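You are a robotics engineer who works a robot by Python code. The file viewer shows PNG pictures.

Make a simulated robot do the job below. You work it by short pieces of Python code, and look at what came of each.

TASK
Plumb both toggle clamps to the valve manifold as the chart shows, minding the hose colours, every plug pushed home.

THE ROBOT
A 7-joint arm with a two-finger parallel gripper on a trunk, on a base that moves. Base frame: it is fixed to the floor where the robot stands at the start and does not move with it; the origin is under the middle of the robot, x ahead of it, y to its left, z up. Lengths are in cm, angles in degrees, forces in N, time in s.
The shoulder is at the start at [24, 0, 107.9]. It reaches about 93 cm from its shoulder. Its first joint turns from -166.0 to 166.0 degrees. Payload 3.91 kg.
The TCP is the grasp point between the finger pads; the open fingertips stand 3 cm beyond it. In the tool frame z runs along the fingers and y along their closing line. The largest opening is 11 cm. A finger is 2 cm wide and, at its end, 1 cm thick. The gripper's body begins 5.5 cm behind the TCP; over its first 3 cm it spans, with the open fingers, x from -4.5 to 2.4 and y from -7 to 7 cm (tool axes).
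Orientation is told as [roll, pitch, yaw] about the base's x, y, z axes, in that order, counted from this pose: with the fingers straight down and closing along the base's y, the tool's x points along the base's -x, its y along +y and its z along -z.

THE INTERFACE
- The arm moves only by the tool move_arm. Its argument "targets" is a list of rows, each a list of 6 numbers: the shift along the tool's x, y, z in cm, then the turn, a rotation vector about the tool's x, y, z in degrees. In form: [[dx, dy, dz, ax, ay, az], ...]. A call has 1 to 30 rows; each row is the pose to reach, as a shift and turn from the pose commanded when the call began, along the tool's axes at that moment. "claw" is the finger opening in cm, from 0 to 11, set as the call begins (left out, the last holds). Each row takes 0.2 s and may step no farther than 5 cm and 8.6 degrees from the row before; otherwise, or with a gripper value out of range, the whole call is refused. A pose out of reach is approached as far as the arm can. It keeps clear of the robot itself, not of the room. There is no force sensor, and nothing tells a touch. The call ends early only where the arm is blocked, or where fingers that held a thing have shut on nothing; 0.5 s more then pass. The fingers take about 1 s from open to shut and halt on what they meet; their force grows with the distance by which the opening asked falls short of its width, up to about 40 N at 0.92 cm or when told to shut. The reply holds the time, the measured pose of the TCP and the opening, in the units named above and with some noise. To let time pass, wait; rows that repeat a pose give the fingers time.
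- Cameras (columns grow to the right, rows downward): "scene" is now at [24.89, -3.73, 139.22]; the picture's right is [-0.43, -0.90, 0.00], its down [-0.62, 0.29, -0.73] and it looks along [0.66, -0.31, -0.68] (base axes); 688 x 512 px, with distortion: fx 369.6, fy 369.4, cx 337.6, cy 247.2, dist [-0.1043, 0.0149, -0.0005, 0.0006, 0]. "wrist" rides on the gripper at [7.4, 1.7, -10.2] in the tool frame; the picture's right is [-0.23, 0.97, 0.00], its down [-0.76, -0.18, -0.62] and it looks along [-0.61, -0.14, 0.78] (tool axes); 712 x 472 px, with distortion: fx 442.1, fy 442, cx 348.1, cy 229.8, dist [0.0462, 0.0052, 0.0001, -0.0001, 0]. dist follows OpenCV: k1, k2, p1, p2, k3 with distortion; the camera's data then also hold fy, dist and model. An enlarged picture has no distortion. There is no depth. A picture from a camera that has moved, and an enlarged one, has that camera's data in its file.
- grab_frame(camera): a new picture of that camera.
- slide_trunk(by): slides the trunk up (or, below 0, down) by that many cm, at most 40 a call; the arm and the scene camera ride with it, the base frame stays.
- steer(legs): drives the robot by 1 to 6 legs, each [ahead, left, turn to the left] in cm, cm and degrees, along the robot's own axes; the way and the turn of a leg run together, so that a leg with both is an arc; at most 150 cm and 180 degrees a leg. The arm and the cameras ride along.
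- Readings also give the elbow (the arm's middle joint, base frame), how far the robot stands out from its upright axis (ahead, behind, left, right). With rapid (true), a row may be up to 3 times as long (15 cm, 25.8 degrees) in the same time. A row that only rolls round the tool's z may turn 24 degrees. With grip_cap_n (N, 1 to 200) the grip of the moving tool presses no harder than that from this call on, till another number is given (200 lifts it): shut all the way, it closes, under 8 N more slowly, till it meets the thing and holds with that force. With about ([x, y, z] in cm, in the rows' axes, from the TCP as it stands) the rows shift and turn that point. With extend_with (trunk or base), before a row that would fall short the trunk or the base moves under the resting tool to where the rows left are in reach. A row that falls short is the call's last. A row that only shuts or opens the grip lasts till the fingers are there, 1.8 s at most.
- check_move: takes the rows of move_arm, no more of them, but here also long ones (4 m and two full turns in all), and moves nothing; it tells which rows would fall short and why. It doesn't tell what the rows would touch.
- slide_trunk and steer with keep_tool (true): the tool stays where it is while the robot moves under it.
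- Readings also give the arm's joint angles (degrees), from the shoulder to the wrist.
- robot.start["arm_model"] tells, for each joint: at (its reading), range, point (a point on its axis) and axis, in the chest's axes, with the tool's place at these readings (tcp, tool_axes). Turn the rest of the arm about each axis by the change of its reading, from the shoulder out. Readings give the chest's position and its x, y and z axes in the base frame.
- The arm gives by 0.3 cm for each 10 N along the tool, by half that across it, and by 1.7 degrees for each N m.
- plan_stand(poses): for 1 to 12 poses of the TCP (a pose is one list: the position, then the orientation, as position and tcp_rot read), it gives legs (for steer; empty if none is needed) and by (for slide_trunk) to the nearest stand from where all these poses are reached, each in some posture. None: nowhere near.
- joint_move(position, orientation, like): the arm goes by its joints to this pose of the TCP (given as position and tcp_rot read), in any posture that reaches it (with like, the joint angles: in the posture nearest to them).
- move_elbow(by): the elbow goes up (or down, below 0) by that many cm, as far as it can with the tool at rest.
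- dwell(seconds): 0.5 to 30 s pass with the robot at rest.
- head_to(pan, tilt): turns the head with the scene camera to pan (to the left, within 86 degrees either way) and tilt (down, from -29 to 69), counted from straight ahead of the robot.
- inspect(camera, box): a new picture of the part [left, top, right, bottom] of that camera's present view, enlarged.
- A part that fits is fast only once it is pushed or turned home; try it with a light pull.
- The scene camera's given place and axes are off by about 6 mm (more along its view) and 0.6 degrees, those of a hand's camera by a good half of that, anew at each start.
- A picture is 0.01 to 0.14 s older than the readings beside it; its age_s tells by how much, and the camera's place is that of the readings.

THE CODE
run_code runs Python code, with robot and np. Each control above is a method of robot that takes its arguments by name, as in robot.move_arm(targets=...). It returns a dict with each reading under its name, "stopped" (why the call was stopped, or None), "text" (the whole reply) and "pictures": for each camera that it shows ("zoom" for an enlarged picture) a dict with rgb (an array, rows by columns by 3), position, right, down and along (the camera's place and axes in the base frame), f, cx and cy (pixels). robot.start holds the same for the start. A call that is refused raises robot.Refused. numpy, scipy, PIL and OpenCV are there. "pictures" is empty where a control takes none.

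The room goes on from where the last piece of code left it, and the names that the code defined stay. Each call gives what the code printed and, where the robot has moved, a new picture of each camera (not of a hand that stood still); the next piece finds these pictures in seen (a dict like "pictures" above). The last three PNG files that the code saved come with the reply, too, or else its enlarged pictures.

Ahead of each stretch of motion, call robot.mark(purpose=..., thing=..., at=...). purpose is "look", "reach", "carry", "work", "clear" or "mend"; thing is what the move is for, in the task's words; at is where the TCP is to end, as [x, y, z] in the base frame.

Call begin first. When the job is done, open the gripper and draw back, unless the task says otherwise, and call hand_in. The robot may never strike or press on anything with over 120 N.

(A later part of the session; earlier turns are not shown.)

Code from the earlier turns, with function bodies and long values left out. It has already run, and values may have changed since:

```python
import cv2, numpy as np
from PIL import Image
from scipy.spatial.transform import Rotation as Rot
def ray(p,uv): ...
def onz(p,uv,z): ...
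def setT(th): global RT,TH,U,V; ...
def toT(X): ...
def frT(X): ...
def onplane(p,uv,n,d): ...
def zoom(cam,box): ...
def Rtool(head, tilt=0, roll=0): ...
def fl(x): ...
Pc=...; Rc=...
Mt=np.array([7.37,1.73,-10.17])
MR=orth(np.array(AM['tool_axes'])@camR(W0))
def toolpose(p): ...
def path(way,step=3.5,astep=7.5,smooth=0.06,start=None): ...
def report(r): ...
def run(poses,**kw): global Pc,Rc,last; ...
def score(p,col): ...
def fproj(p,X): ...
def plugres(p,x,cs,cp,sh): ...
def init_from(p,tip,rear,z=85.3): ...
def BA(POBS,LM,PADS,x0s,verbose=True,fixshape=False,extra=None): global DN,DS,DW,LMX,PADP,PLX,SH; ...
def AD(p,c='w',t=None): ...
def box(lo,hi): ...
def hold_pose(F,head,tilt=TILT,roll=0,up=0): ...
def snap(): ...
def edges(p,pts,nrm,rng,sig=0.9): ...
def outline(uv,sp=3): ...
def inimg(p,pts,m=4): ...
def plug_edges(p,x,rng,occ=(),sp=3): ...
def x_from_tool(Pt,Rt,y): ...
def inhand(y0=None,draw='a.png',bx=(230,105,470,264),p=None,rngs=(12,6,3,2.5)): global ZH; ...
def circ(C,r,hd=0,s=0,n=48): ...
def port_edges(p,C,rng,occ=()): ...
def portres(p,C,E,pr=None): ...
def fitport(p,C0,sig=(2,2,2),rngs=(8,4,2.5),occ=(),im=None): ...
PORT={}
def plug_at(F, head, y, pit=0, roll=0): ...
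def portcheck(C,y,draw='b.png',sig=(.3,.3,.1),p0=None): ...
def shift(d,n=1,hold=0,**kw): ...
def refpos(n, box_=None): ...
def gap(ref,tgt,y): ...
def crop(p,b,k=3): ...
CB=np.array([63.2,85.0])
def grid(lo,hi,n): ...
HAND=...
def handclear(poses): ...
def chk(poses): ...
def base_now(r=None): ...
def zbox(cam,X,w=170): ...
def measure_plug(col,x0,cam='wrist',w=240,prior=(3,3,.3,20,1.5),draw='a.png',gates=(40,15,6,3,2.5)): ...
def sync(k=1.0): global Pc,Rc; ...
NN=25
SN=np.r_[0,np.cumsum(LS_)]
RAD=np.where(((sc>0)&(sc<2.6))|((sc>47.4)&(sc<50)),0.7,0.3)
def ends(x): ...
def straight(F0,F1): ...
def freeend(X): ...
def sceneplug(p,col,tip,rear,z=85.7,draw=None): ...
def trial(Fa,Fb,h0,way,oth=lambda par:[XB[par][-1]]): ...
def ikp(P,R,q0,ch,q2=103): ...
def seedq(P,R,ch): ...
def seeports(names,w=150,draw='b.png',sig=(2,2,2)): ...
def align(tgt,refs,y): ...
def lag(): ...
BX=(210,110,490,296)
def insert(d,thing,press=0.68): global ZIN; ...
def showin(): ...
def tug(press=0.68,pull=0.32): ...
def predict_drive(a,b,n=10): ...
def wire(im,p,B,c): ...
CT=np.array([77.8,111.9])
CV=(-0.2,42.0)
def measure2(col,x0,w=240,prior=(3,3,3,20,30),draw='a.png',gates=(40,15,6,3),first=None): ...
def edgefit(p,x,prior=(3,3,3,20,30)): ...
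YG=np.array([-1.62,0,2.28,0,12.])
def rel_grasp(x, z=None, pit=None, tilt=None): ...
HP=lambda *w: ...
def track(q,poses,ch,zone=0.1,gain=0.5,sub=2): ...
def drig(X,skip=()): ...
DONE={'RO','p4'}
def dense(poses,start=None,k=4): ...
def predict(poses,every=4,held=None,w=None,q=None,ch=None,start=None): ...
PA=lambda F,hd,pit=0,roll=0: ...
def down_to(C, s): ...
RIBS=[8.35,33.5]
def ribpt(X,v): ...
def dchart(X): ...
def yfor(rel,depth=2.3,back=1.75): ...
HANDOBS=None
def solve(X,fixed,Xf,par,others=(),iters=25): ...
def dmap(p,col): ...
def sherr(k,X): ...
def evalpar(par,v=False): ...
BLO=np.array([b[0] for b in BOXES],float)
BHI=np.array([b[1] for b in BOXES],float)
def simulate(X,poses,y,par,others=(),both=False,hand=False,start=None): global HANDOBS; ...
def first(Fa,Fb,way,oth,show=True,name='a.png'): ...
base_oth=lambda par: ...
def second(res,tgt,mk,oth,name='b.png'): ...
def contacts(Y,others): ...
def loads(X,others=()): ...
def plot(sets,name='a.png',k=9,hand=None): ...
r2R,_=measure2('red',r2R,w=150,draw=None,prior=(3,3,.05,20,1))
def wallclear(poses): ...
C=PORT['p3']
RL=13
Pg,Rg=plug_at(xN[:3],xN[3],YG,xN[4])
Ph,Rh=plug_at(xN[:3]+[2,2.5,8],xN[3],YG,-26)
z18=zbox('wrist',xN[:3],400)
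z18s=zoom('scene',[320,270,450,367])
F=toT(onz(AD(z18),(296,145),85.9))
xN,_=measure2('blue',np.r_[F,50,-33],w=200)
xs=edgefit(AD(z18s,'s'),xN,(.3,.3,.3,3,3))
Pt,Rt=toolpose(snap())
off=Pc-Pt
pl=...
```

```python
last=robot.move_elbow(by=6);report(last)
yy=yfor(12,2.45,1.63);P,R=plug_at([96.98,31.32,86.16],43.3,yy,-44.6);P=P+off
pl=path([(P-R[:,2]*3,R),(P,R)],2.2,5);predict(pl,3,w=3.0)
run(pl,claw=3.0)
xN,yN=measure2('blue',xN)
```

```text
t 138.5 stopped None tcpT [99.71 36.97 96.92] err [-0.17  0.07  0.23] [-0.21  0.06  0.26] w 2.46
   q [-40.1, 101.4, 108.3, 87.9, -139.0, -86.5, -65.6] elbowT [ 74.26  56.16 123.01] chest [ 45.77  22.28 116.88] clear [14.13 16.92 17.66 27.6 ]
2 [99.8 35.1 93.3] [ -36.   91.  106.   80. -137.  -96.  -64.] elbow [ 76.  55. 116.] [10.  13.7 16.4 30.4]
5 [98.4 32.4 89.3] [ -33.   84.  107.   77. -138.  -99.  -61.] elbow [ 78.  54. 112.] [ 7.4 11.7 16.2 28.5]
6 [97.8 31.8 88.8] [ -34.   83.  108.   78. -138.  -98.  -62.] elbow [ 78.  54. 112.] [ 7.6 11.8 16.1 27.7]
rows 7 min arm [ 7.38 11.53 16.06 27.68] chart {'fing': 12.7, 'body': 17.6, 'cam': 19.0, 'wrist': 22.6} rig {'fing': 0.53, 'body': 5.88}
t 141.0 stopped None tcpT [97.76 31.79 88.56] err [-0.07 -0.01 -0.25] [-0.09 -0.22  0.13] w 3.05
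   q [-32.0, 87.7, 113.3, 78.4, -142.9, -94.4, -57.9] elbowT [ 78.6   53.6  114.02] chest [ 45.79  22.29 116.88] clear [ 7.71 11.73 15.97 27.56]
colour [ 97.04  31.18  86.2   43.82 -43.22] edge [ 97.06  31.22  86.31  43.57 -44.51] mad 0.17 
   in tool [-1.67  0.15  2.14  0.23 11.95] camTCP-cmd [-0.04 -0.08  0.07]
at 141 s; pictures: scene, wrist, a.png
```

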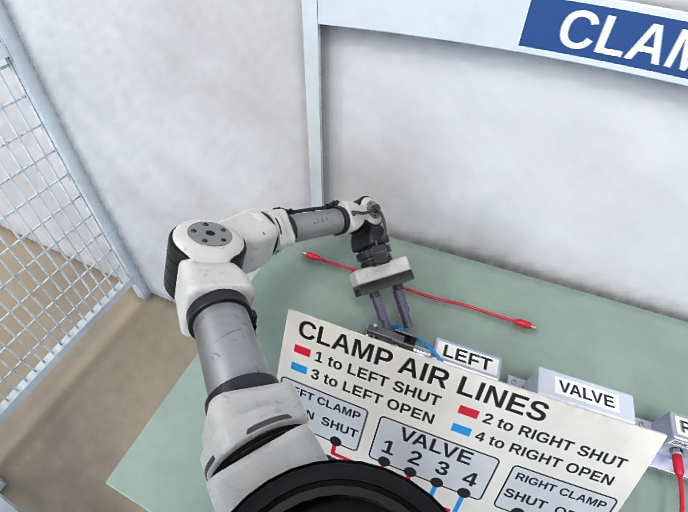

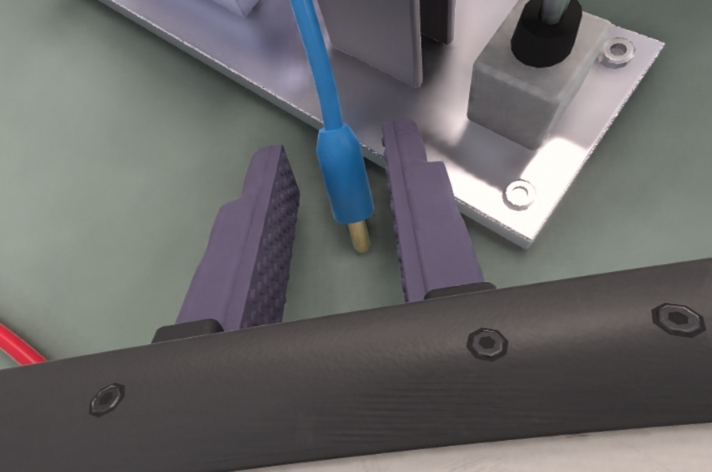

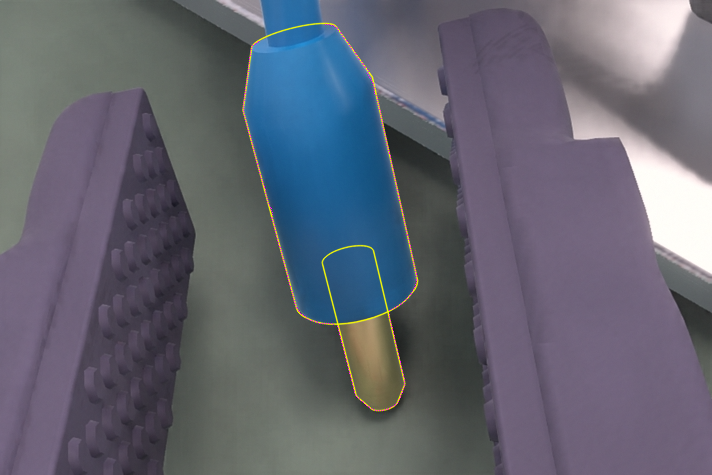

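```python
run([(Pc+Rc[:,1]*0.1,Rc)],claw=0)
Y0=np.array([-1.69,0,2.18,0,12.6]);H=Y0.copy();y=inhand(bx=BX);ZH0=ZH;sync()
C=PORT['LO'];dn=down_to(C,1)
w1=[PA([97,31,96],42,-30),PA([92.5,25.5,100.5],40,-18,4),PA(C+[-0.3,0,8],32,-14,5)]
w2=[PA(C+[-2.0,0,3.6],14,-11,2),PA(C+[-2.1,0,0.8],3,-3.5),PA(C+[-1.85,0,0],0)]
pl=path(w1,2.4,5,0.06);q1=predict(pl,2,held=H);chk(pl)
```

```text
t 141.8 stopped None tcpT [97.71 31.82 88.64] err [-0.05 -0.05 -0.17] [-0.09 -0.22  0.13] w 1.25
   q [-32.1, 87.7, 113.3, 78.4, -142.9, -94.5, -57.9] elbowT [ 78.18  53.81 114.17] chest [ 45.79  22.29 116.88] clear [ 7.75 11.77 15.98 27.55]
plug [ 96.98  31.42  86.15  43.18 -42.59] in tool [-1.68 -0.    2.19  0.03 13.84] mad 0.38 101 23 sd [0.03 0.01 0.05 0.47 2.9 ]
1 [97.5 31.7 92.2] [ -36.   88.  105.   85. -137.  -96.  -65.] elbow [ 77.  55. 114.] [ 9.3 12.8 15.3 28. ]
3 [97.2 31.2 96.8] [ -38.   93.  102.   91. -136.  -94.  -69.] elbow [ 76.  56. 118.] [11.3 14.1 15.2 27.1]
5 [ 95.5  29.  100.3] [ -39.   99.   99.  100. -135.  -90.  -76.] elbow [ 75.  56. 122.] [13.4 15.2 15.5 24.2]
7 [ 92.9  25.9 102.5] [ -39.  105.   96.  109. -134.  -86.  -83.] elbow [ 75.  55. 126.] [14.9 16.1 16.  21.1]
9 [ 89.5  22.9 102.1] [ -38.  107.   95.  118. -132.  -83.  -87.] elbow [ 75.  54. 127.] [15.3 15.9 15.5 17.6]
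11 [ 86.8  20.8 101.2] [ -36.  108.   96.  123. -129.  -80.  -89.] elbow [ 76.  54. 128.] [15.2 15.3 15.  14.8]
rows 12 min arm [ 8.32 12.26 15.02 14.76] chart {'fing': 10.3, 'body': 7.7, 'cam': 5.5, 'wrist': 9.8} rig {'fing': 0.75, 'body': 5.77, 'plug': 1.66}
every row is in reach
at 142 s; pictures: scene, wrist, a.png
```

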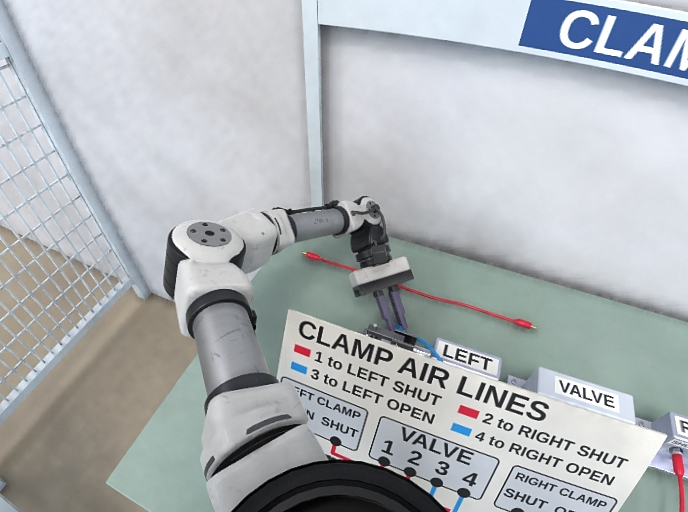

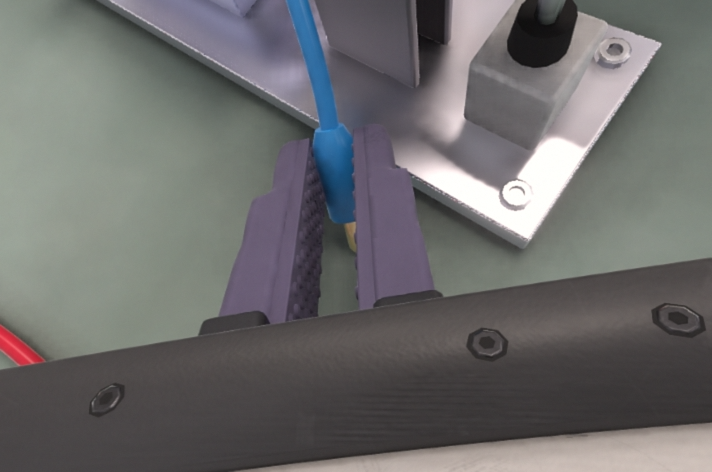

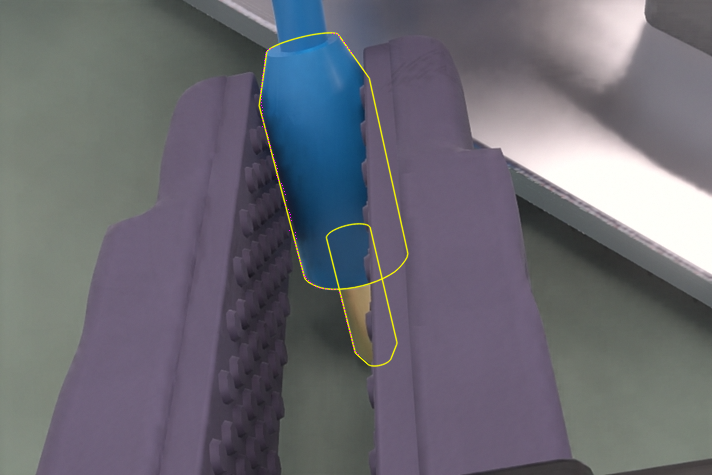

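```python
def chartpose():
    p=AD(robot.grab_frame(camera='scene')['pictures']['scene'],'s');ims=[]
    for X in ((77.7,41.8,111.8),(77.6,0,111.8)):
        z=zbox('scene',X,115);im=z['rgb'].copy();uv=fproj(AD(z,'s'),frT(X))[0];cv2.drawMarker(im,(int(uv[0]),int(uv[1])),(255,0,0),cv2.MARKER_CROSS,15,1)
        x0=int(np.clip(uv[0]-150,0,388));y0=int(np.clip(uv[1]-150,0,210));ims.append(im[y0:y0+300,x0:x0+300])
    return np.hstack(ims)
c0=chartpose()
robot.mark(purpose='carry',thing='blue hose plug to LEFT OPEN',at=fl(w2[-1][0]))
run(path(w1,1.9,4,0.06));sync()
y=inhand(bx=BX)
Image.fromarray(np.vstack([c0,chartpose()])).save('b.png')
```

```text
t 145.3 stopped None tcpT [ 86.93  20.75 101.03] err [ 0.11 -0.06 -0.13] [-0.11  0.18  0.3 ] w 1.25
   q [-35.8, 107.1, 95.7, 122.9, -129.1, -80.2, -89.8] elbowT [ 76.18  53.68 127.21] chest [ 45.78  22.3  116.88] clear [14.94 15.09 14.8  14.79]
plug [87.27 21.4  98.32 33.97 -9.05] in tool [-1.75 -0.    2.29  0.92 17.52] mad 0.59 102 23 sd [0.04 0.02 0.1  1.17 6.63]
at 146 s; pictures: scene, wrist, a.png, b.png
```

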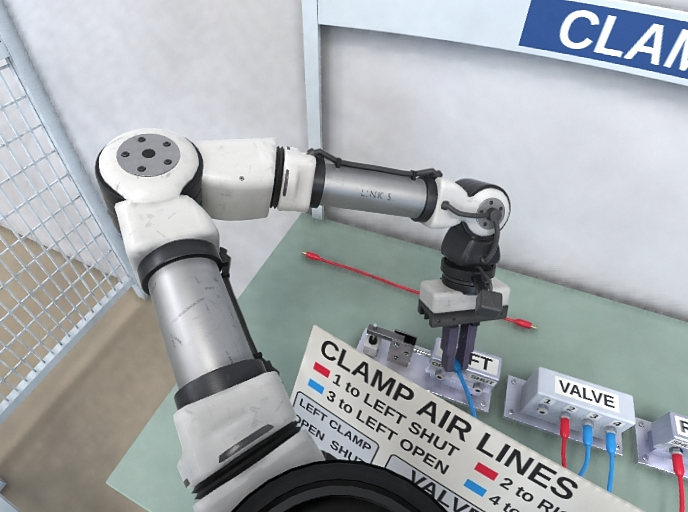

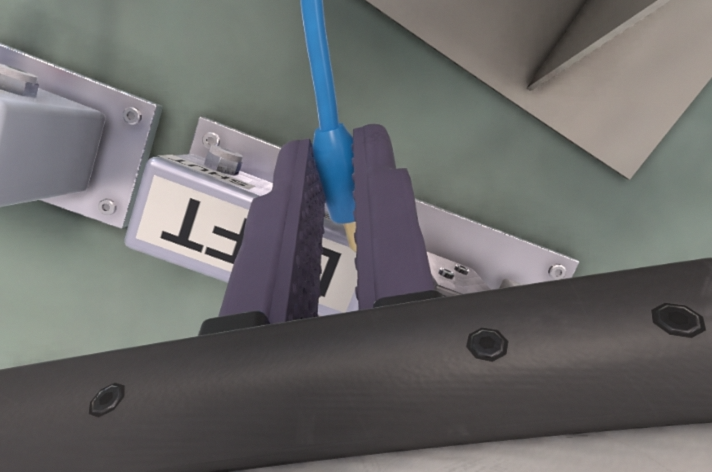

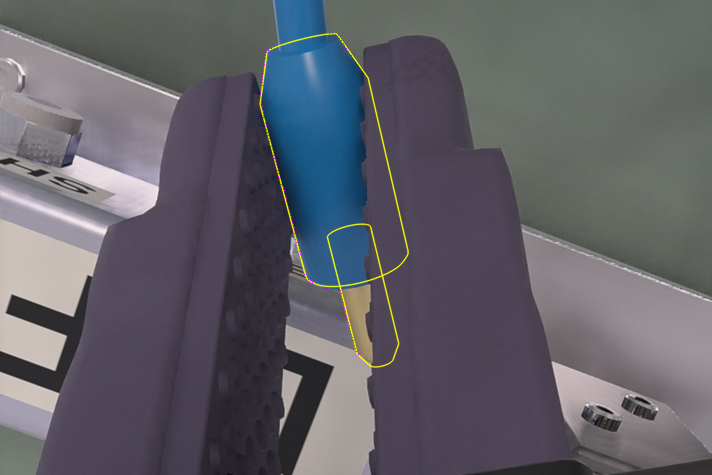

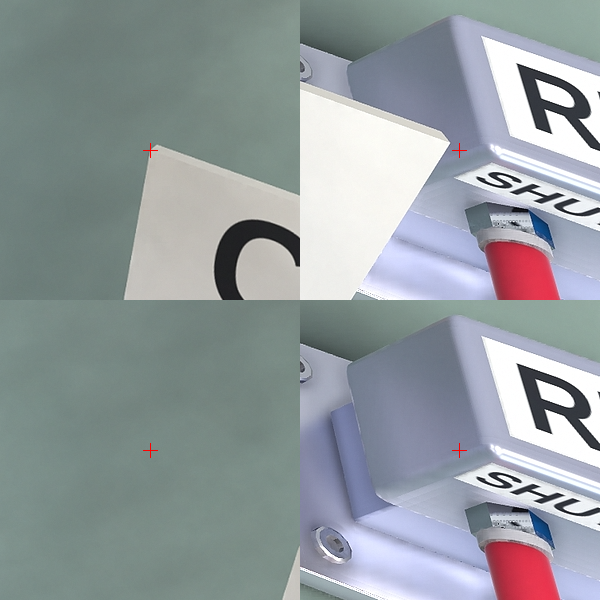

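```python
S19=robot.grab_frame(camera='scene')['pictures']['scene'];W19=snap()
za1=zoom('scene',[270,290,390,379]);za2=zoom('scene',[440,330,688,512])
p=AD(S19,'s');a=toT(onz(p,(314,325),111.8));b=toT(onz(p,(636,510),111.8));print(a,b,np.degrees(np.arctan2(*(a-b)[:2])))
p=AD(W19);a=toT(onz(p,(629,180),85.2));b=toT(onz(p,(366,0),85.2));c=toT(onz(p,(529,90),85.2));print(a,b,c,np.degrees(np.arctan2(*(a-b)[:2])))
```

```text
[ 76.92  38.08 111.8 ] [ 69.64   4.03 111.8 ] 12.065752457027301
[81.34 37.39 85.2 ] [77.34 18.53 85.2 ] [78.58 29.43 85.2 ] 11.96100977611898
at 146 s; pictures: 364_zoom.png, 365_zoom.png
```

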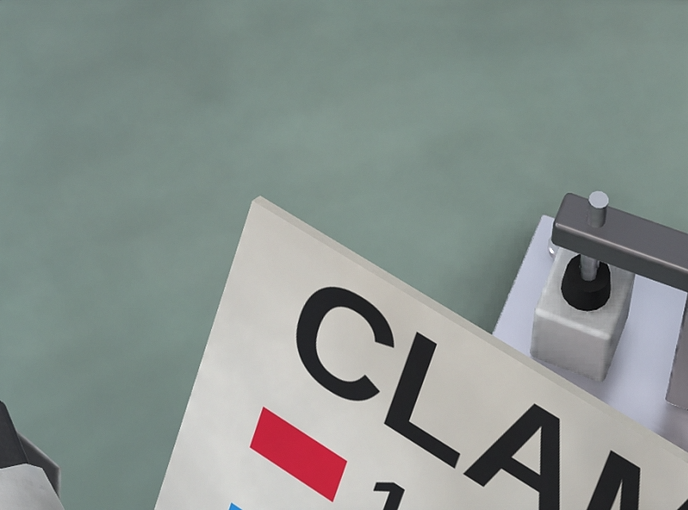

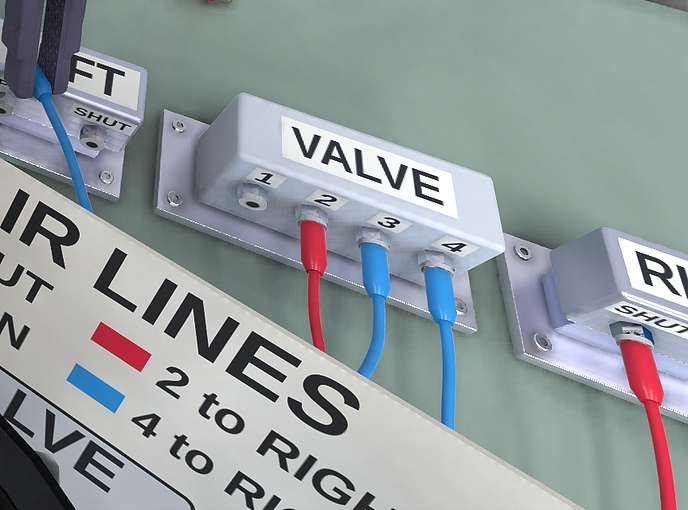

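```python
CC=np.array([72.6,20.9,0]);CP_=np.zeros(3)
def Rz(a): return Rot.from_euler('z',a,degrees=True).as_matrix()
def setchart(p):
    global CP_,CR_,CO_
    CP_=np.array(p,float);CR_=Rz(CP_[2]);CO_=CC+[CP_[0],CP_[1],0]
def c2t(X): return (np.array(X,float)-CC)@CR_.T+CO_
def t2c(X): return (np.array(X,float)-CO_)@CR_+CC
dchart0=dchart
def dchart(X): return dchart0(t2c(np.atleast_2d(X)))
def contacts(Y,others):
    Q=[np.clip(Y[:,None],BLO[None],BHI[None])];Yc=t2c(Y)
    Ys=Yc+[1.4,0,0];d=CT-CB;s=np.clip(((Ys[:,[0,2]]-CB)@d)/(d@d),0,0.98);q=CB+s[:,None]*d
    Q.append(c2t(np.c_[q[:,0]-1.4,np.clip(Yc[:,1],CV[0]+1.4,CV[1]-1.4),q[:,1]])[:,None]);ex=[np.zeros(len(BLO)),[1.4]]
    for v in RIBS: Q.append(c2t(ribpt(Yc+[RT_-0.15,0,0],v)-[RT_-0.15,0,0])[:,None]);ex.append([RT_])
    for O in others:
        e=np.diff(O,axis=0);t=np.clip(((Y[:,None]-O[None,:-1])*e).sum(2)/(e*e).sum(1),0,1);q=O[None,:-1]+t[...,None]*e
        k=np.linalg.norm(Y[:,None]-q,axis=2).argmin(1);Q.append(q[np.arange(len(Y)),k][:,None]);ex.append([0.35])
    if HANDOBS is not None:
        P,R=HANDOBS;Yt=(Y@RT.T-P)@R
        for lo,hi,Rb,tb in (((-1.4,-4.6,-11),(1.4,4.6,-6.5),np.eye(3),0),((-.3,-.3,-1.6),(.3,.3,-.9),MR,Mt),((-3,-3,-25),(3,3,-11),np.eye(3),0),((-.1,-1.2,-6),(.1,1.2,-.3),np.eye(3),0)):
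            Q.append(toT((np.clip((Yt-tb)@Rb,lo,hi)@Rb.T+tb)@R.T+P)[:,None]);ex.append([1.0])
    Q=np.concatenate(Q,1);v=Y[:,None]-Q;dd=np.linalg.norm(v,axis=2);pen=RAD[:,None]+np.concatenate(ex)[None]-dd
    i,j=np.nonzero(pen>0);n=v[i,j]/np.maximum(dd[i,j],1e-9)[:,None];n[dd[i,j]<1e-9]=[0,0,1]
    return i,j,pen[i,j],n
RT_=0.7
setchart([0,0,-12]);dd=np.array([81.34,37.39,85])-c2t([82.1,41.8,85]);CNOW=np.array([dd[0],dd[1],-12]);print(CNOW)
FX=[0,1,NN-2,NN-1]
def natural(a,b,par):
    setchart([-30,0,0]);A,B=PORT[a],PORT[b];r=abs(A[1]-B[1])/2;L=(44-np.pi*r)/2;s=SN-3;sg=np.sign(B[1]-A[1])
    th=np.clip((s-L)/r,0,np.pi);X=np.c_[84.45-np.minimum(s,L)-r*np.sin(th)+np.maximum(s-L-np.pi*r,0),A[1]+sg*r*(1-np.cos(th)),A[2]+0*s]
    for k in range(8): X=solve(X,FX,X[FX],par,(),20)
    return X
def press(X,c0,c1,par,n=30,oth=()):
    for s in np.r_[np.linspace(0,1,n),np.ones(5)]:
        setchart(np.array(c0)*(1-s)+np.array(c1)*s);X=solve(X,FX,X[FX],par,oth,12)
    return X,loads(X)
par0=(9000,45,0.15,0)
NB=natural('p3','LO',par0);NR=natural('p1','LS',par0);print(NB[::3],NR[::3])
for th in (0,-10,-15,-20,-25):
    for a in (180,205,225,245,270):
        c1=[4.2*np.cos(np.radians(a)),4.2*np.sin(np.radians(a)),th];c0=[c1[0]-9,c1[1]-5,th]
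        Xb,fb=press(NB,c0,c1,par0);Xr,fr=press(NR,c0,c1,par0)
        print(th,np.round(c1[:2],1),'blue',fb.round(0),Xb[12].round(0),'red',fr.round(0),Xr[12].round(0),'sum',np.linalg.norm((fb+fr)[:2]).round(0),'rear-left',c2t([82.1,41.8,85])[:2].round(1))
setchart(CNOW)
```

```text
[ -4.9   -1.98 -12.  ]
[[87.45 -2.75 90.46]
 [80.48 -2.38 90.2 ]
 [74.89 -0.44 89.44]
 [70.61  3.61 88.67]
 [68.95  9.28 88.35]
 [70.61 14.94 88.67]
 [74.89 18.99 89.44]
 [80.48 20.93 90.2 ]
 [87.45 21.3  90.46]] [[87.45  4.45 90.46]
 [80.5   3.9  90.17]
 [74.63  3.11 89.28]
 [69.03  4.63 88.17]
 [66.32  9.68 87.6 ]
 [69.03 14.72 88.17]
 [74.63 16.24 89.28]
 [80.5  15.45 90.17]
 [87.45 14.9  90.46]]
0 [-4.2  0. ] blue [  -0. -273.   -0.] [70. 13. 90.] red [-142. -292.  -41.] [67. 16. 88.] sum 583.0 rear-left [77.9 41.8]
0 [-3.8 -1.8] blue [  -1. -341.   -0.] [70. 13. 90.] red [ -88. -251.  -25.] [67. 15. 88.] sum 598.0 rear-left [78.3 40. ]
0 [-3. -3.] blue [  -0. -269.   -0.] [70. 13. 89.] red [ -59. -221.  -17.] [66. 13. 88.] sum 494.0 rear-left [79.1 38.8]
0 [-1.8 -3.8] blue [  -0. -198.   -0.] [69. 12. 89.] red [ -34. -203.  -10.] [66. 13. 88.] sum 402.0 rear-left [80.3 38. ]
0 [-0.  -4.2] blue [  -0. -240.   -0.] [69. 12. 89.] red [ -11. -226.   -3.] [66. 12. 88.] sum 466.0 rear-left [82.1 37.6]
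-10 [-4.2  0. ] blue [-215. -158.  -53.] [70. 13. 89.] red [ -83. -192.  -14.] [67. 15. 88.] sum 460.0 rear-left [81.4 39.8]
-10 [-3.8 -1.8] blue [-199. -141.  -49.] [70. 12. 89.] red [ -33. -146.   -2.] [66. 13. 88.] sum 369.0 rear-left [81.8 38.1]
-10 [-3. -3.] blue [-178. -163.  -42.] [69. 12. 89.] red [ -30. -111.   -3.] [66. 12. 88.] sum 344.0 rear-left [82.6 36.9]
-10 [-1.8 -3.8] blue [-180. -195.  -41.] [69. 12. 89.] red [-15. -84.  -0.] [66. 12. 88.] sum 340.0 rear-left [83.8 36. ]
-10 [-0.  -4.2] blue [-258. -232.  -61.] [69. 13. 89.] red [-14. -79.  -0.] [66. 12. 88.] sum 413.0 rear-left [85.6 35.6]
-15 [-4.2  0. ] blue [-186. -128.  -42.] [70. 12. 89.] red [ -86. -149.  -13.] [67. 14. 88.] sum 389.0 rear-left [83.  38.6]
-15 [-3.8 -1.8] blue [-167. -108.  -38.] [69. 12. 89.] red [ -51. -107.   -6.] [66. 13. 88.] sum 306.0 rear-left [83.4 36.9]
-15 [-3. -3.] blue [-142. -123.  -30.] [69. 12. 89.] red [-24. -78.  -1.] [66. 12. 88.] sum 261.0 rear-left [84.2 35.7]
-15 [-1.8 -3.8] blue [-142. -149.  -28.] [69. 12. 88.] red [-15. -57.  -0.] [66. 11. 88.] sum 259.0 rear-left [85.4 34.8]
-15 [-0.  -4.2] blue [-194. -197.  -39.] [69. 12. 88.] red [-16. -60.  -0.] [66. 11. 88.] sum 333.0 rear-left [87.2 34.4]
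-20 [-4.2  0. ] blue [-173.  -81.  -39.] [70. 11. 89.] red [ -75. -116.   -9.] [67. 14. 88.] sum 317.0 rear-left [84.5 37.3]
-20 [-3.8 -1.8] blue [-117.  -75.  -24.] [69. 11. 88.] red [-38. -78.  -3.] [66. 12. 87.] sum 218.0 rear-left [84.9 35.5]
-20 [-3. -3.] blue [-105.  -81.  -20.] [69. 11. 88.] red [-19. -51.  -0.] [66. 11. 88.] sum 181.0 rear-left [85.7 34.3]
-20 [-1.8 -3.8] blue [-110. -104.  -19.] [69. 11. 88.] red [-13. -37.  -0.] [66. 11. 88.] sum 188.0 rear-left [86.9 33.5]
-20 [-0.  -4.2] blue [-136. -159.  -21.] [69. 12. 88.] red [-17. -46.  -0.] [66. 11. 88.] sum 256.0 rear-left [88.7 33.1]
-25 [-4.2  0. ] blue [-111.  -34.  -25.] [69. 10. 89.] red [-53. -89.  -3.] [67. 13. 87.] sum 205.0 rear-left [85.8 35.8]
-25 [-3.8 -1.8] blue [-54. -35. -10.] [69. 10. 88.] red [-29. -51.  -1.] [66. 11. 87.] sum 120.0 rear-left [86.2 34.1]
-25 [-3. -3.] blue [-54. -42.  -9.] [69. 10. 88.] red [-14. -30.  -0.] [66. 11. 88.] sum 99.0 rear-left [87.1 32.9]
-25 [-1.8 -3.8] blue [-80. -56. -14.] [69. 10. 88.] red [-10. -21.  -0.] [66. 10. 88.] sum 119.0 rear-left [88.3 32. ]
-25 [-0.  -4.2] blue [-109. -110.  -15.] [69. 11. 88.] red [-16. -35.  -0.] [66. 11. 87.] sum 192.0 rear-left [90.  31.6]
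at 146 s; pictures: none, as the robot has not moved
```

```python
zl1=zoom('scene',[410,335,525,421]);Image.fromarray(zl1['rgb']).save('c.png')
print('LS by head',fitport(AD(zl1,'s'),PORT['LS'],sig=(1,1,.003),rngs=(12,5,2.5))[::2])
H=np.array([-1.70,0,2.19,0.3,13.0])
w2=[PA(C+[-2.3,0,3.6],14,-8,2),PA(C+[-2.2,0,0.8],3,-2),PA(C+[-1.9,0,0],0)]
pd=path(w2,1.3,3.5,0.04);predict(pd,3,held=H)
```

```text
LS by head (array([87.56, 14.83, 90.46]), np.float64(0.39270219146493446))
2 [85.9 20.9 99.3] [ -35.  106.   97.  126. -124.  -80.  -85.] elbow [ 76.  54. 127.] [14.9 15.5 14.4 17.1]
5 [84.6 21.  97.1] [ -35.  105.   99.  129. -118.  -79.  -80.] elbow [ 77.  54. 126.] [14.4 14.3 12.9 15.7]
8 [84.3 21.2 94.9] [ -34.  104.  101.  132. -111.  -77.  -76.] elbow [ 77.  54. 125.] [14.  13.1 11.5 14.9]
11 [84.4 21.3 93. ] [ -34.  104.  103.  134. -104.  -75.  -72.] elbow [ 77.  54. 125.] [13.6 12.1 10.4 14.5]
rows 12 min arm [13.65 12.14 10.38 14.54] chart {'fing': 7.4, 'body': 8.7, 'cam': 4.9, 'wrist': 9.6} rig {'fing': 2.39, 'body': 4.5, 'plug': 0.5}
at 146 s; pictures: c.png
```

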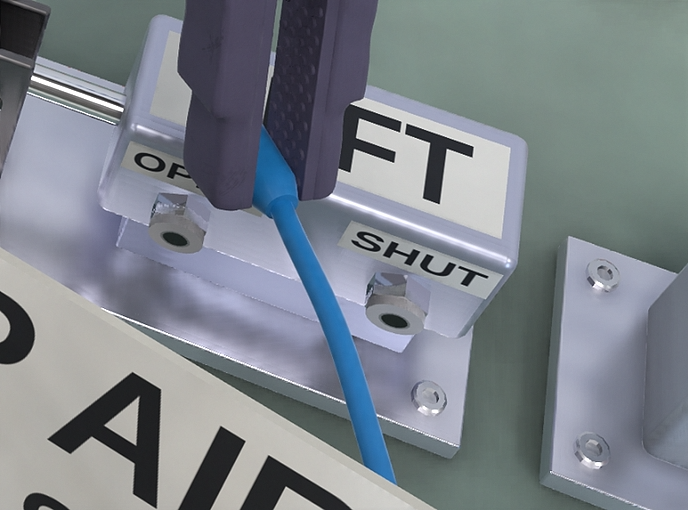

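```python
run(pd)
d1,d2=align('LO',['LS'],H)
zs=zbox('scene',C-[2,0,0],115);Image.fromarray(zs['rgb']).save('c.png')
```

```text
t 148.4 stopped None tcpT [84.65 21.31 93.08] err [0.26 0.   0.1 ] [-0.19  0.   -0.06] w 1.25
   q [-33.6, 103.1, 103.0, 134.0, -103.8, -75.0, -72.0] elbowT [ 77.45  53.76 124.15] chest [ 45.79  22.28 116.88] clear [13.51 12.03 10.35 14.62]
LS [87.63 14.92 90.4 ] mad 0.34 [69, 270]
plug [85.7  21.32 90.37 -0.32 -0.81] in tool [-1.73 -0.02  2.29 -0.03 12.12] mad 0.33 102 22 sd [0.04 0.01 0.06 0.43 2.69]
port [87.65 21.32 90.4 ] mad 0.03 [0, 38] tip [87.1  21.33 90.47] port-tip [ 0.55 -0.01 -0.08] port-front [ 1.95 -0.01 -0.07] camTCP-cmd [0.14 0.04 0.01]
refs: port-tip [ 0.53 -0.01 -0.08]
at 148 s; pictures: scene, wrist, a.png, b.png, c.png
```

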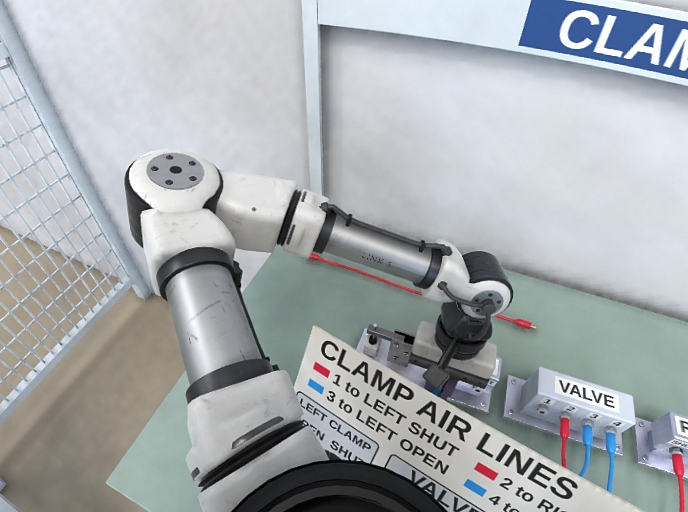

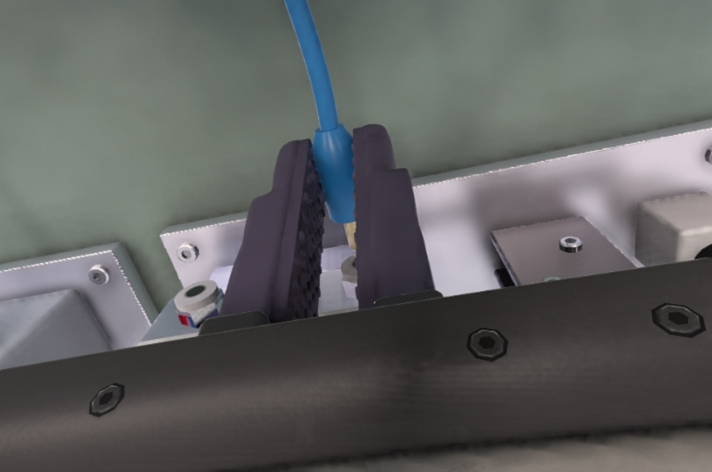

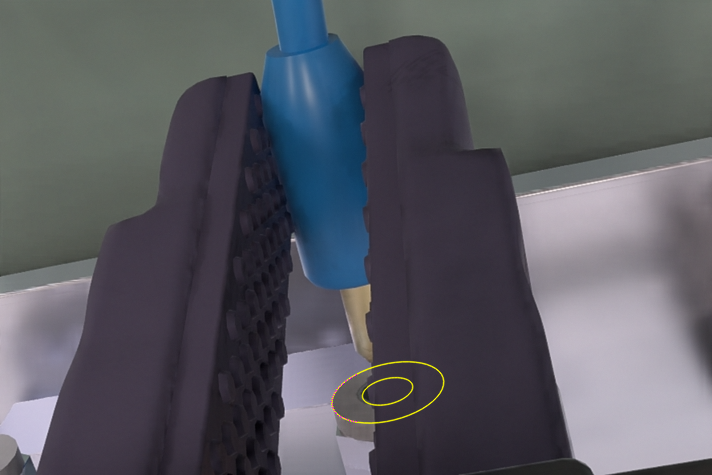

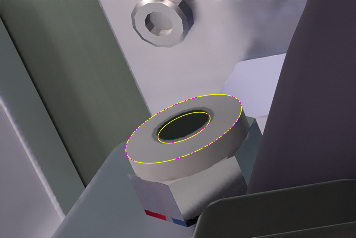

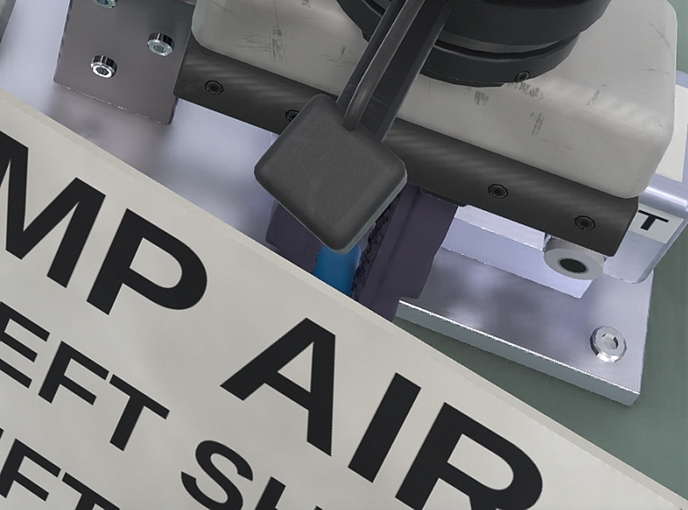

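```python
insert([0.54,-0.01,-0.03],'blue hose plug into LEFT OPEN')
```

```text
t 149.6 stopped None tcpT [85.44 21.25 93.06] err [-0.14 -0.04  0.11] [ 0.   0.2 -0.2] w 1.25
   q [-32.7, 102.7, 103.0, 131.9, -104.2, -75.9, -70.7] elbowT [ 77.96  53.4  124.04] chest [ 45.74  22.3  116.89] clear [13.2  12.19 10.82 15.68]
lag half [-0.33 -0.05  0.06]
t 150.8 stopped None tcpT [86.52 21.32 93.08] err [-0.48  0.02  0.13] [ 0.1   0.7  -0.42] w 1.25
   q [-31.8, 102.3, 103.1, 129.7, -104.9, -76.8, -69.2] elbowT [ 78.38  53.17 123.81] chest [ 45.83  22.47 117.02] clear [12.95 12.6  11.49 16.83]
lag home [-0.7  -0.05  0.09]
at 151 s; pictures: scene, wrist, a.png
```

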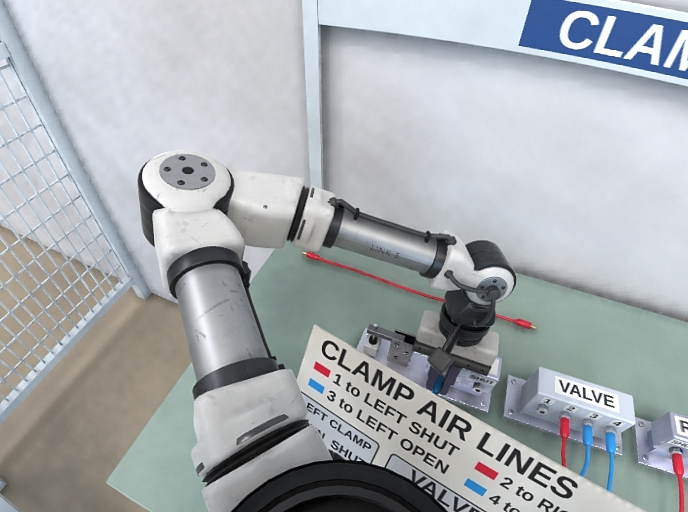

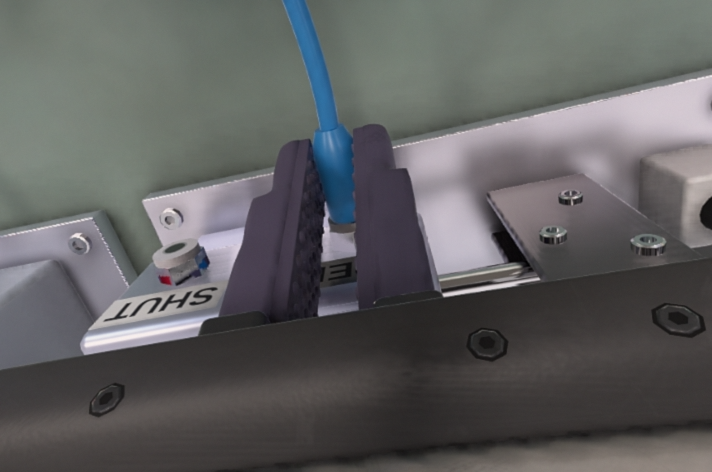

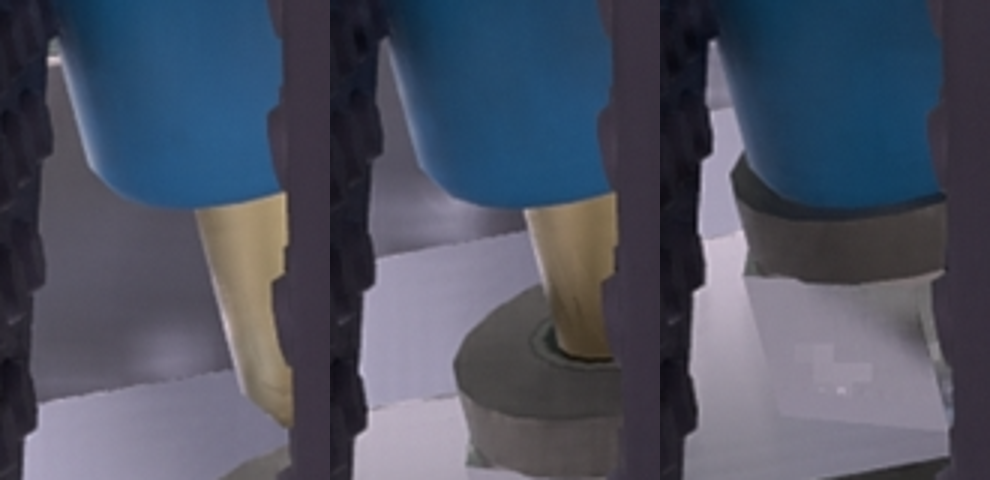

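```python
tug(pull=0.32)
```

```text
t 151.7 stopped None tcpT [86.47 21.33 93.04] err [0.46 0.03 0.09] [-0.1  -0.7  -0.58] w 1.25
   q [-32.5, 103.4, 103.0, 131.1, -104.1, -75.3, -69.8] elbowT [ 78.1   53.29 124.34] chest [ 45.79  22.32 116.78] clear [13.21 12.47 11.17 16.22]
lag pull [0.43 0.02 0.13]
at 152 s; pictures: scene, wrist, a.png
```

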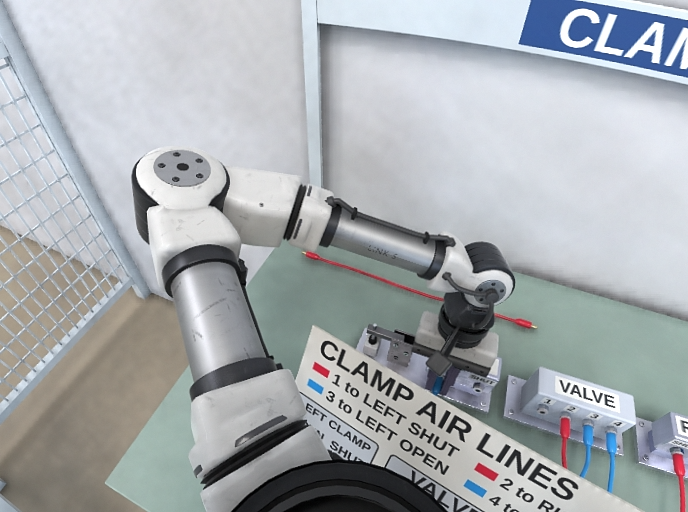

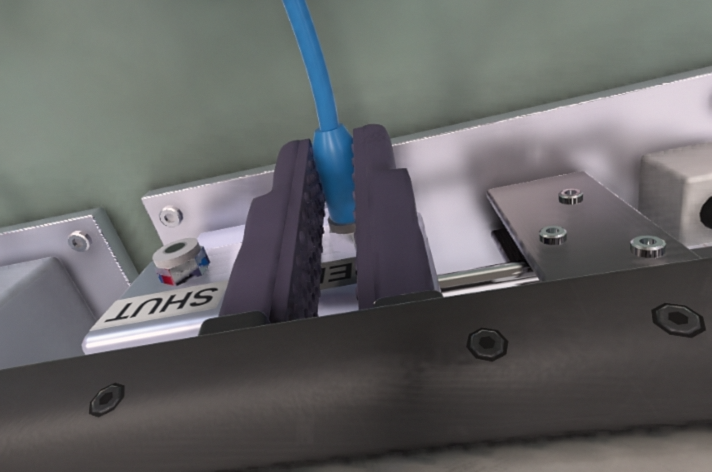

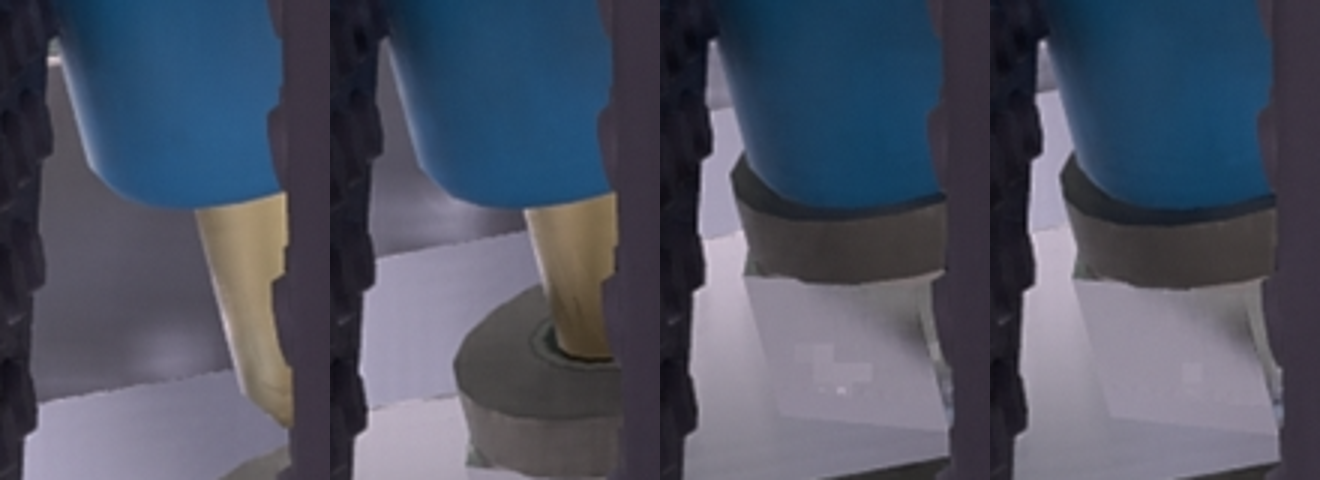

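```python
DONE.add('LO')
robot.mark(purpose='clear',thing='blue hose plug in LEFT OPEN',at=fl(Pc+frT([0,0,7])))
run([(Pc+U*0.32,Rc)],claw=3.2)
Image.fromarray(zoom('wrist',BX)['rgb']).save('a.png');sync()
pl=path([PA(C+[-0.3,0,5],-3,-2),hold_pose([86,9,101],-70,14,-5)],3.2,7,0.05);predict(pl,3);chk(pl)
robot.mark(purpose='reach',thing='red hose plug for valve port 1',at=fl(hold_pose(r2R,r2R[3])[0]))
run(pl)
```

```text
t 152.6 stopped None tcpT [86.35 21.26 93.06] err [ 0.03 -0.04  0.11] [ 0.1  -0.   -0.42] w 3.21
   q [-32.1, 103.3, 103.1, 130.6, -104.7, -75.8, -69.6] elbowT [ 78.01  52.99 124.44] chest [ 45.73  22.37 116.91] clear [13.25 12.59 11.35 16.34]
2 [86.1 19.9 98.7] [ -30.  106.   95.  129. -113.  -83.  -60.] elbow [ 79.  52. 127.] [13.9 15.1 14.5 16.1]
5 [ 86.   16.4 100.4] [ -23.  106.   92.  128. -114.  -88.  -46.] elbow [ 82.  49. 126.] [12.4 16.  16.3 16.8]
8 [ 85.9  12.9 102.1] [ -16.  105.   90.  125. -114.  -92.  -32.] elbow [ 84.  45. 126.] [11.5 16.8 18.2 17.4]
11 [ 85.9  10.  103.5] [ -10.  105.   87.  123. -113.  -95.  -20.] elbow [ 86.  42. 126.] [10.9 17.2 19.6 17.8]
rows 12 min arm [10.94 13.29 12.06 15.84] chart {'fing': 9.0, 'body': 9.6, 'cam': 5.3, 'wrist': 10.7} rig {'fing': 0.7, 'body': 4.81}
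every row is in reach
t 155.5 stopped None tcpT [ 86.1   10.04 103.39] err [ 0.23  0.06 -0.12] [ 0.   -0.15  0.21] w 3.21
   q [-9.8, 104.8, 87.6, 123.4, -113.1, -95.3, -20.0] elbowT [ 86.18  41.8  126.08] chest [ 45.8   22.35 117.02] clear [11.03 17.37 19.72 17.91]
at 155 s; pictures: scene, wrist, a.png
```

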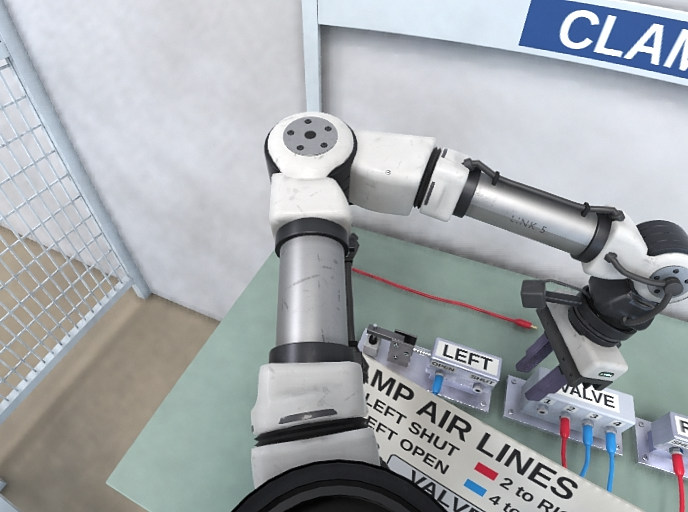

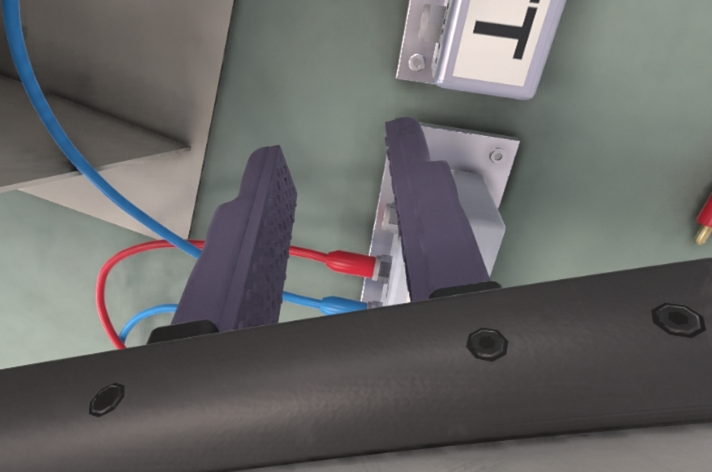

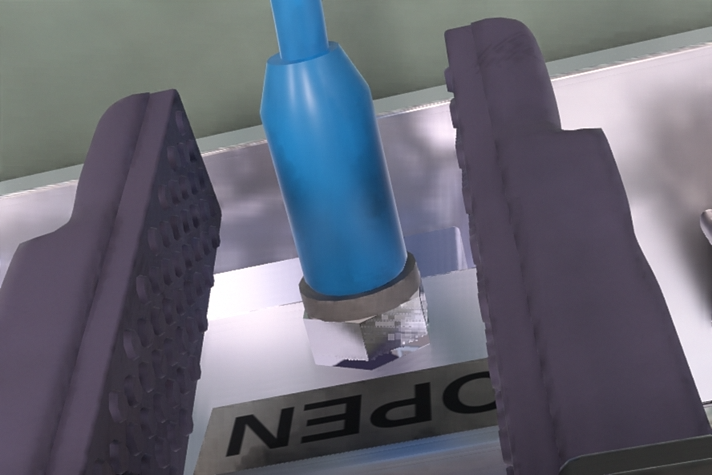

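```python
W20=snap();z20=zoom('wrist',[0,0,400,265]);p=AD(W20)
print('foot',toT(onz(p,(189,150),85.2)),c2t([80.9,8.35,85.2]),'corner',toT(onz(p,(186,252),85.2)),c2t([82.1,0,85.2]))
nrm=frT(CR_[:,1]);d0=nrm@frT(c2t([75,8.35,90]))
for uv in [(83,170),(0,189)]: print(toT(onplane(p,uv,nrm,d0)),t2c(toT(onplane(p,uv,nrm,d0))))
s,t=score(z20,'blue');m=(s>30).astype(np.uint8);D=cv2.distanceTransform(cv2.resize(s,None,fx=4,fy=4,interpolation=cv2.INTER_LINEAR).__gt__(50).astype(np.uint8),cv2.DIST_L2,5)/4
pz=AD(z20)
for row in range(20,440,50):
    c=D[row*4,:1400].argmax();r_=D[row*4-8:row*4+8,max(c-12,0):c+12].max();uv=np.array([c/4,row]);o,v=ray(pz,uv)
    c2=D[row*4+40,:1400].argmax();tn=np.array([(c2-c)/4,10.]);n_=np.array([tn[1],-tn[0]])/np.linalg.norm(tn);v2=ray(pz,uv+tn)[1];nn=np.cross(v,v2);nn/=np.linalg.norm(nn)
    a_=abs(ray(pz,uv+n_*r_)[1]@nn);print(uv,round(float(r_),1),toT(o+v*0.3/a_))
im=W20['rgb'].copy();cv2.polylines(im,[fproj(p,NB[:16]@RT.T).round().astype(np.int32)],False,(255,255,0),1);Image.fromarray(im).save('a.png');Image.fromarray(z20['rgb']).save('b.png')
```

```text
foot [73.2   4.54 85.2 ] [73.21  4.92 85.2 ] corner [72.64 -4.02 85.2 ] [72.65 -3.5  85.2 ]
[71.14  5.36 93.3 ] [78.79  8.35 93.3 ]
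[70.11  5.58 97.29] [77.72  8.35 97.29]
[27.75 20.  ] 13.0 [67.6  12.69 91.61]
[32.5 70. ] 12.6 [68.12 11.49 92.38]
[ 44.25 120.  ] 11.7 [67.91 10.09 92.05]
[ 63.25 170.  ] 10.9 [67.85  8.57 91.59]
[ 88.75 220.  ] 10.4 [68.3   7.06 91.46]
[121.25 270.  ] 10.0 [69.46  5.74 91.86]
[165. 320.] 9.4 [70.38  4.03 91.38]
[220.5 370. ] 9.0 [71.97  2.36 91.08]
[290. 420.] 8.5 [74.03  0.49 90.46]
at 155 s; pictures: a.png, b.png
```

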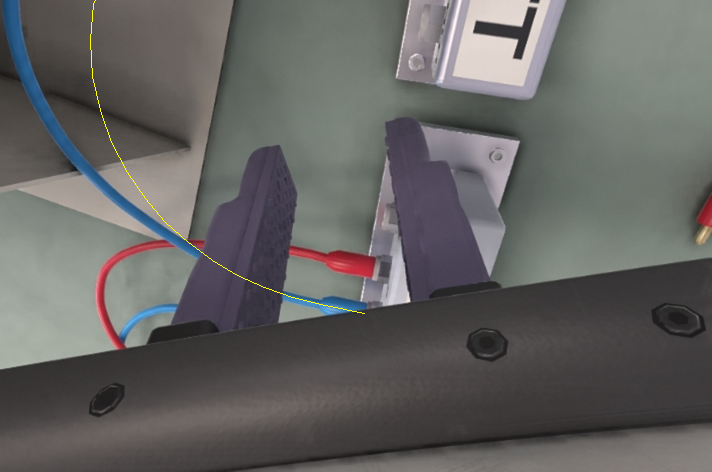

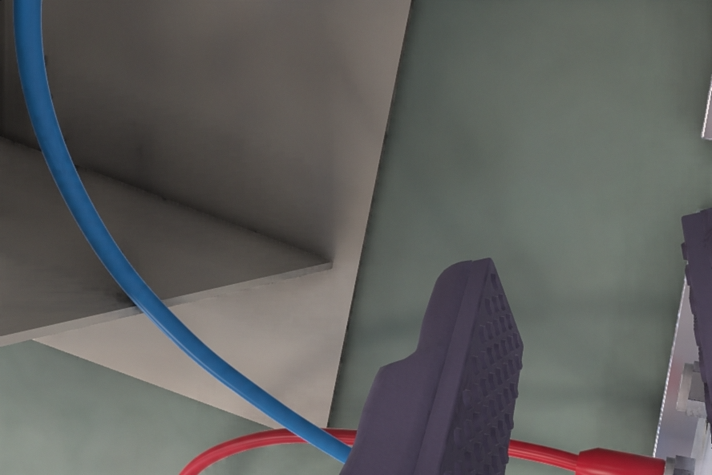

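```python
sync()
pl=path([hold_pose([101,6.5,99],-86),hold_pose([107,5.7,93],r2R[3]),hold_pose([r2R[0],r2R[1],88.2],r2R[3])],3.4,7,0.06);predict(pl+[hold_pose(r2R,r2R[3])],3);chk(pl)
```

```text
2 [ 93.7   8.8 102.5] [  -6.  105.   92.  112. -106.  -96.   -4.] elbow [ 87.  40. 126.] [10.6 17.4 21.6 24.4]
5 [102.5   7.4  99.9] [  0. 102.  96.  97. -98. -94.  14.] elbow [ 89.  36. 124.] [ 9.2 17.1 23.5 32. ]
8 [107.4   6.7  92.3] [  5.  95. 103.  86. -91. -89.  23.] elbow [ 90.  34. 119.] [ 6.5 15.8 23.9 36.9]
10 [107.6   6.6  88.2] [  6.  92. 105.  84. -89. -86.  23.] elbow [ 91.  33. 117.] [ 5.3 15.2 23.7 37.3]
rows 11 min arm [ 5.28 15.21 20.01 19.16] chart {'fing': 13.2, 'body': 10.2, 'cam': 13.4, 'wrist': 13.1} rig {'fing': 5.34, 'body': 8.44}
every row is in reach
at 155 s; pictures: scene, wrist
```

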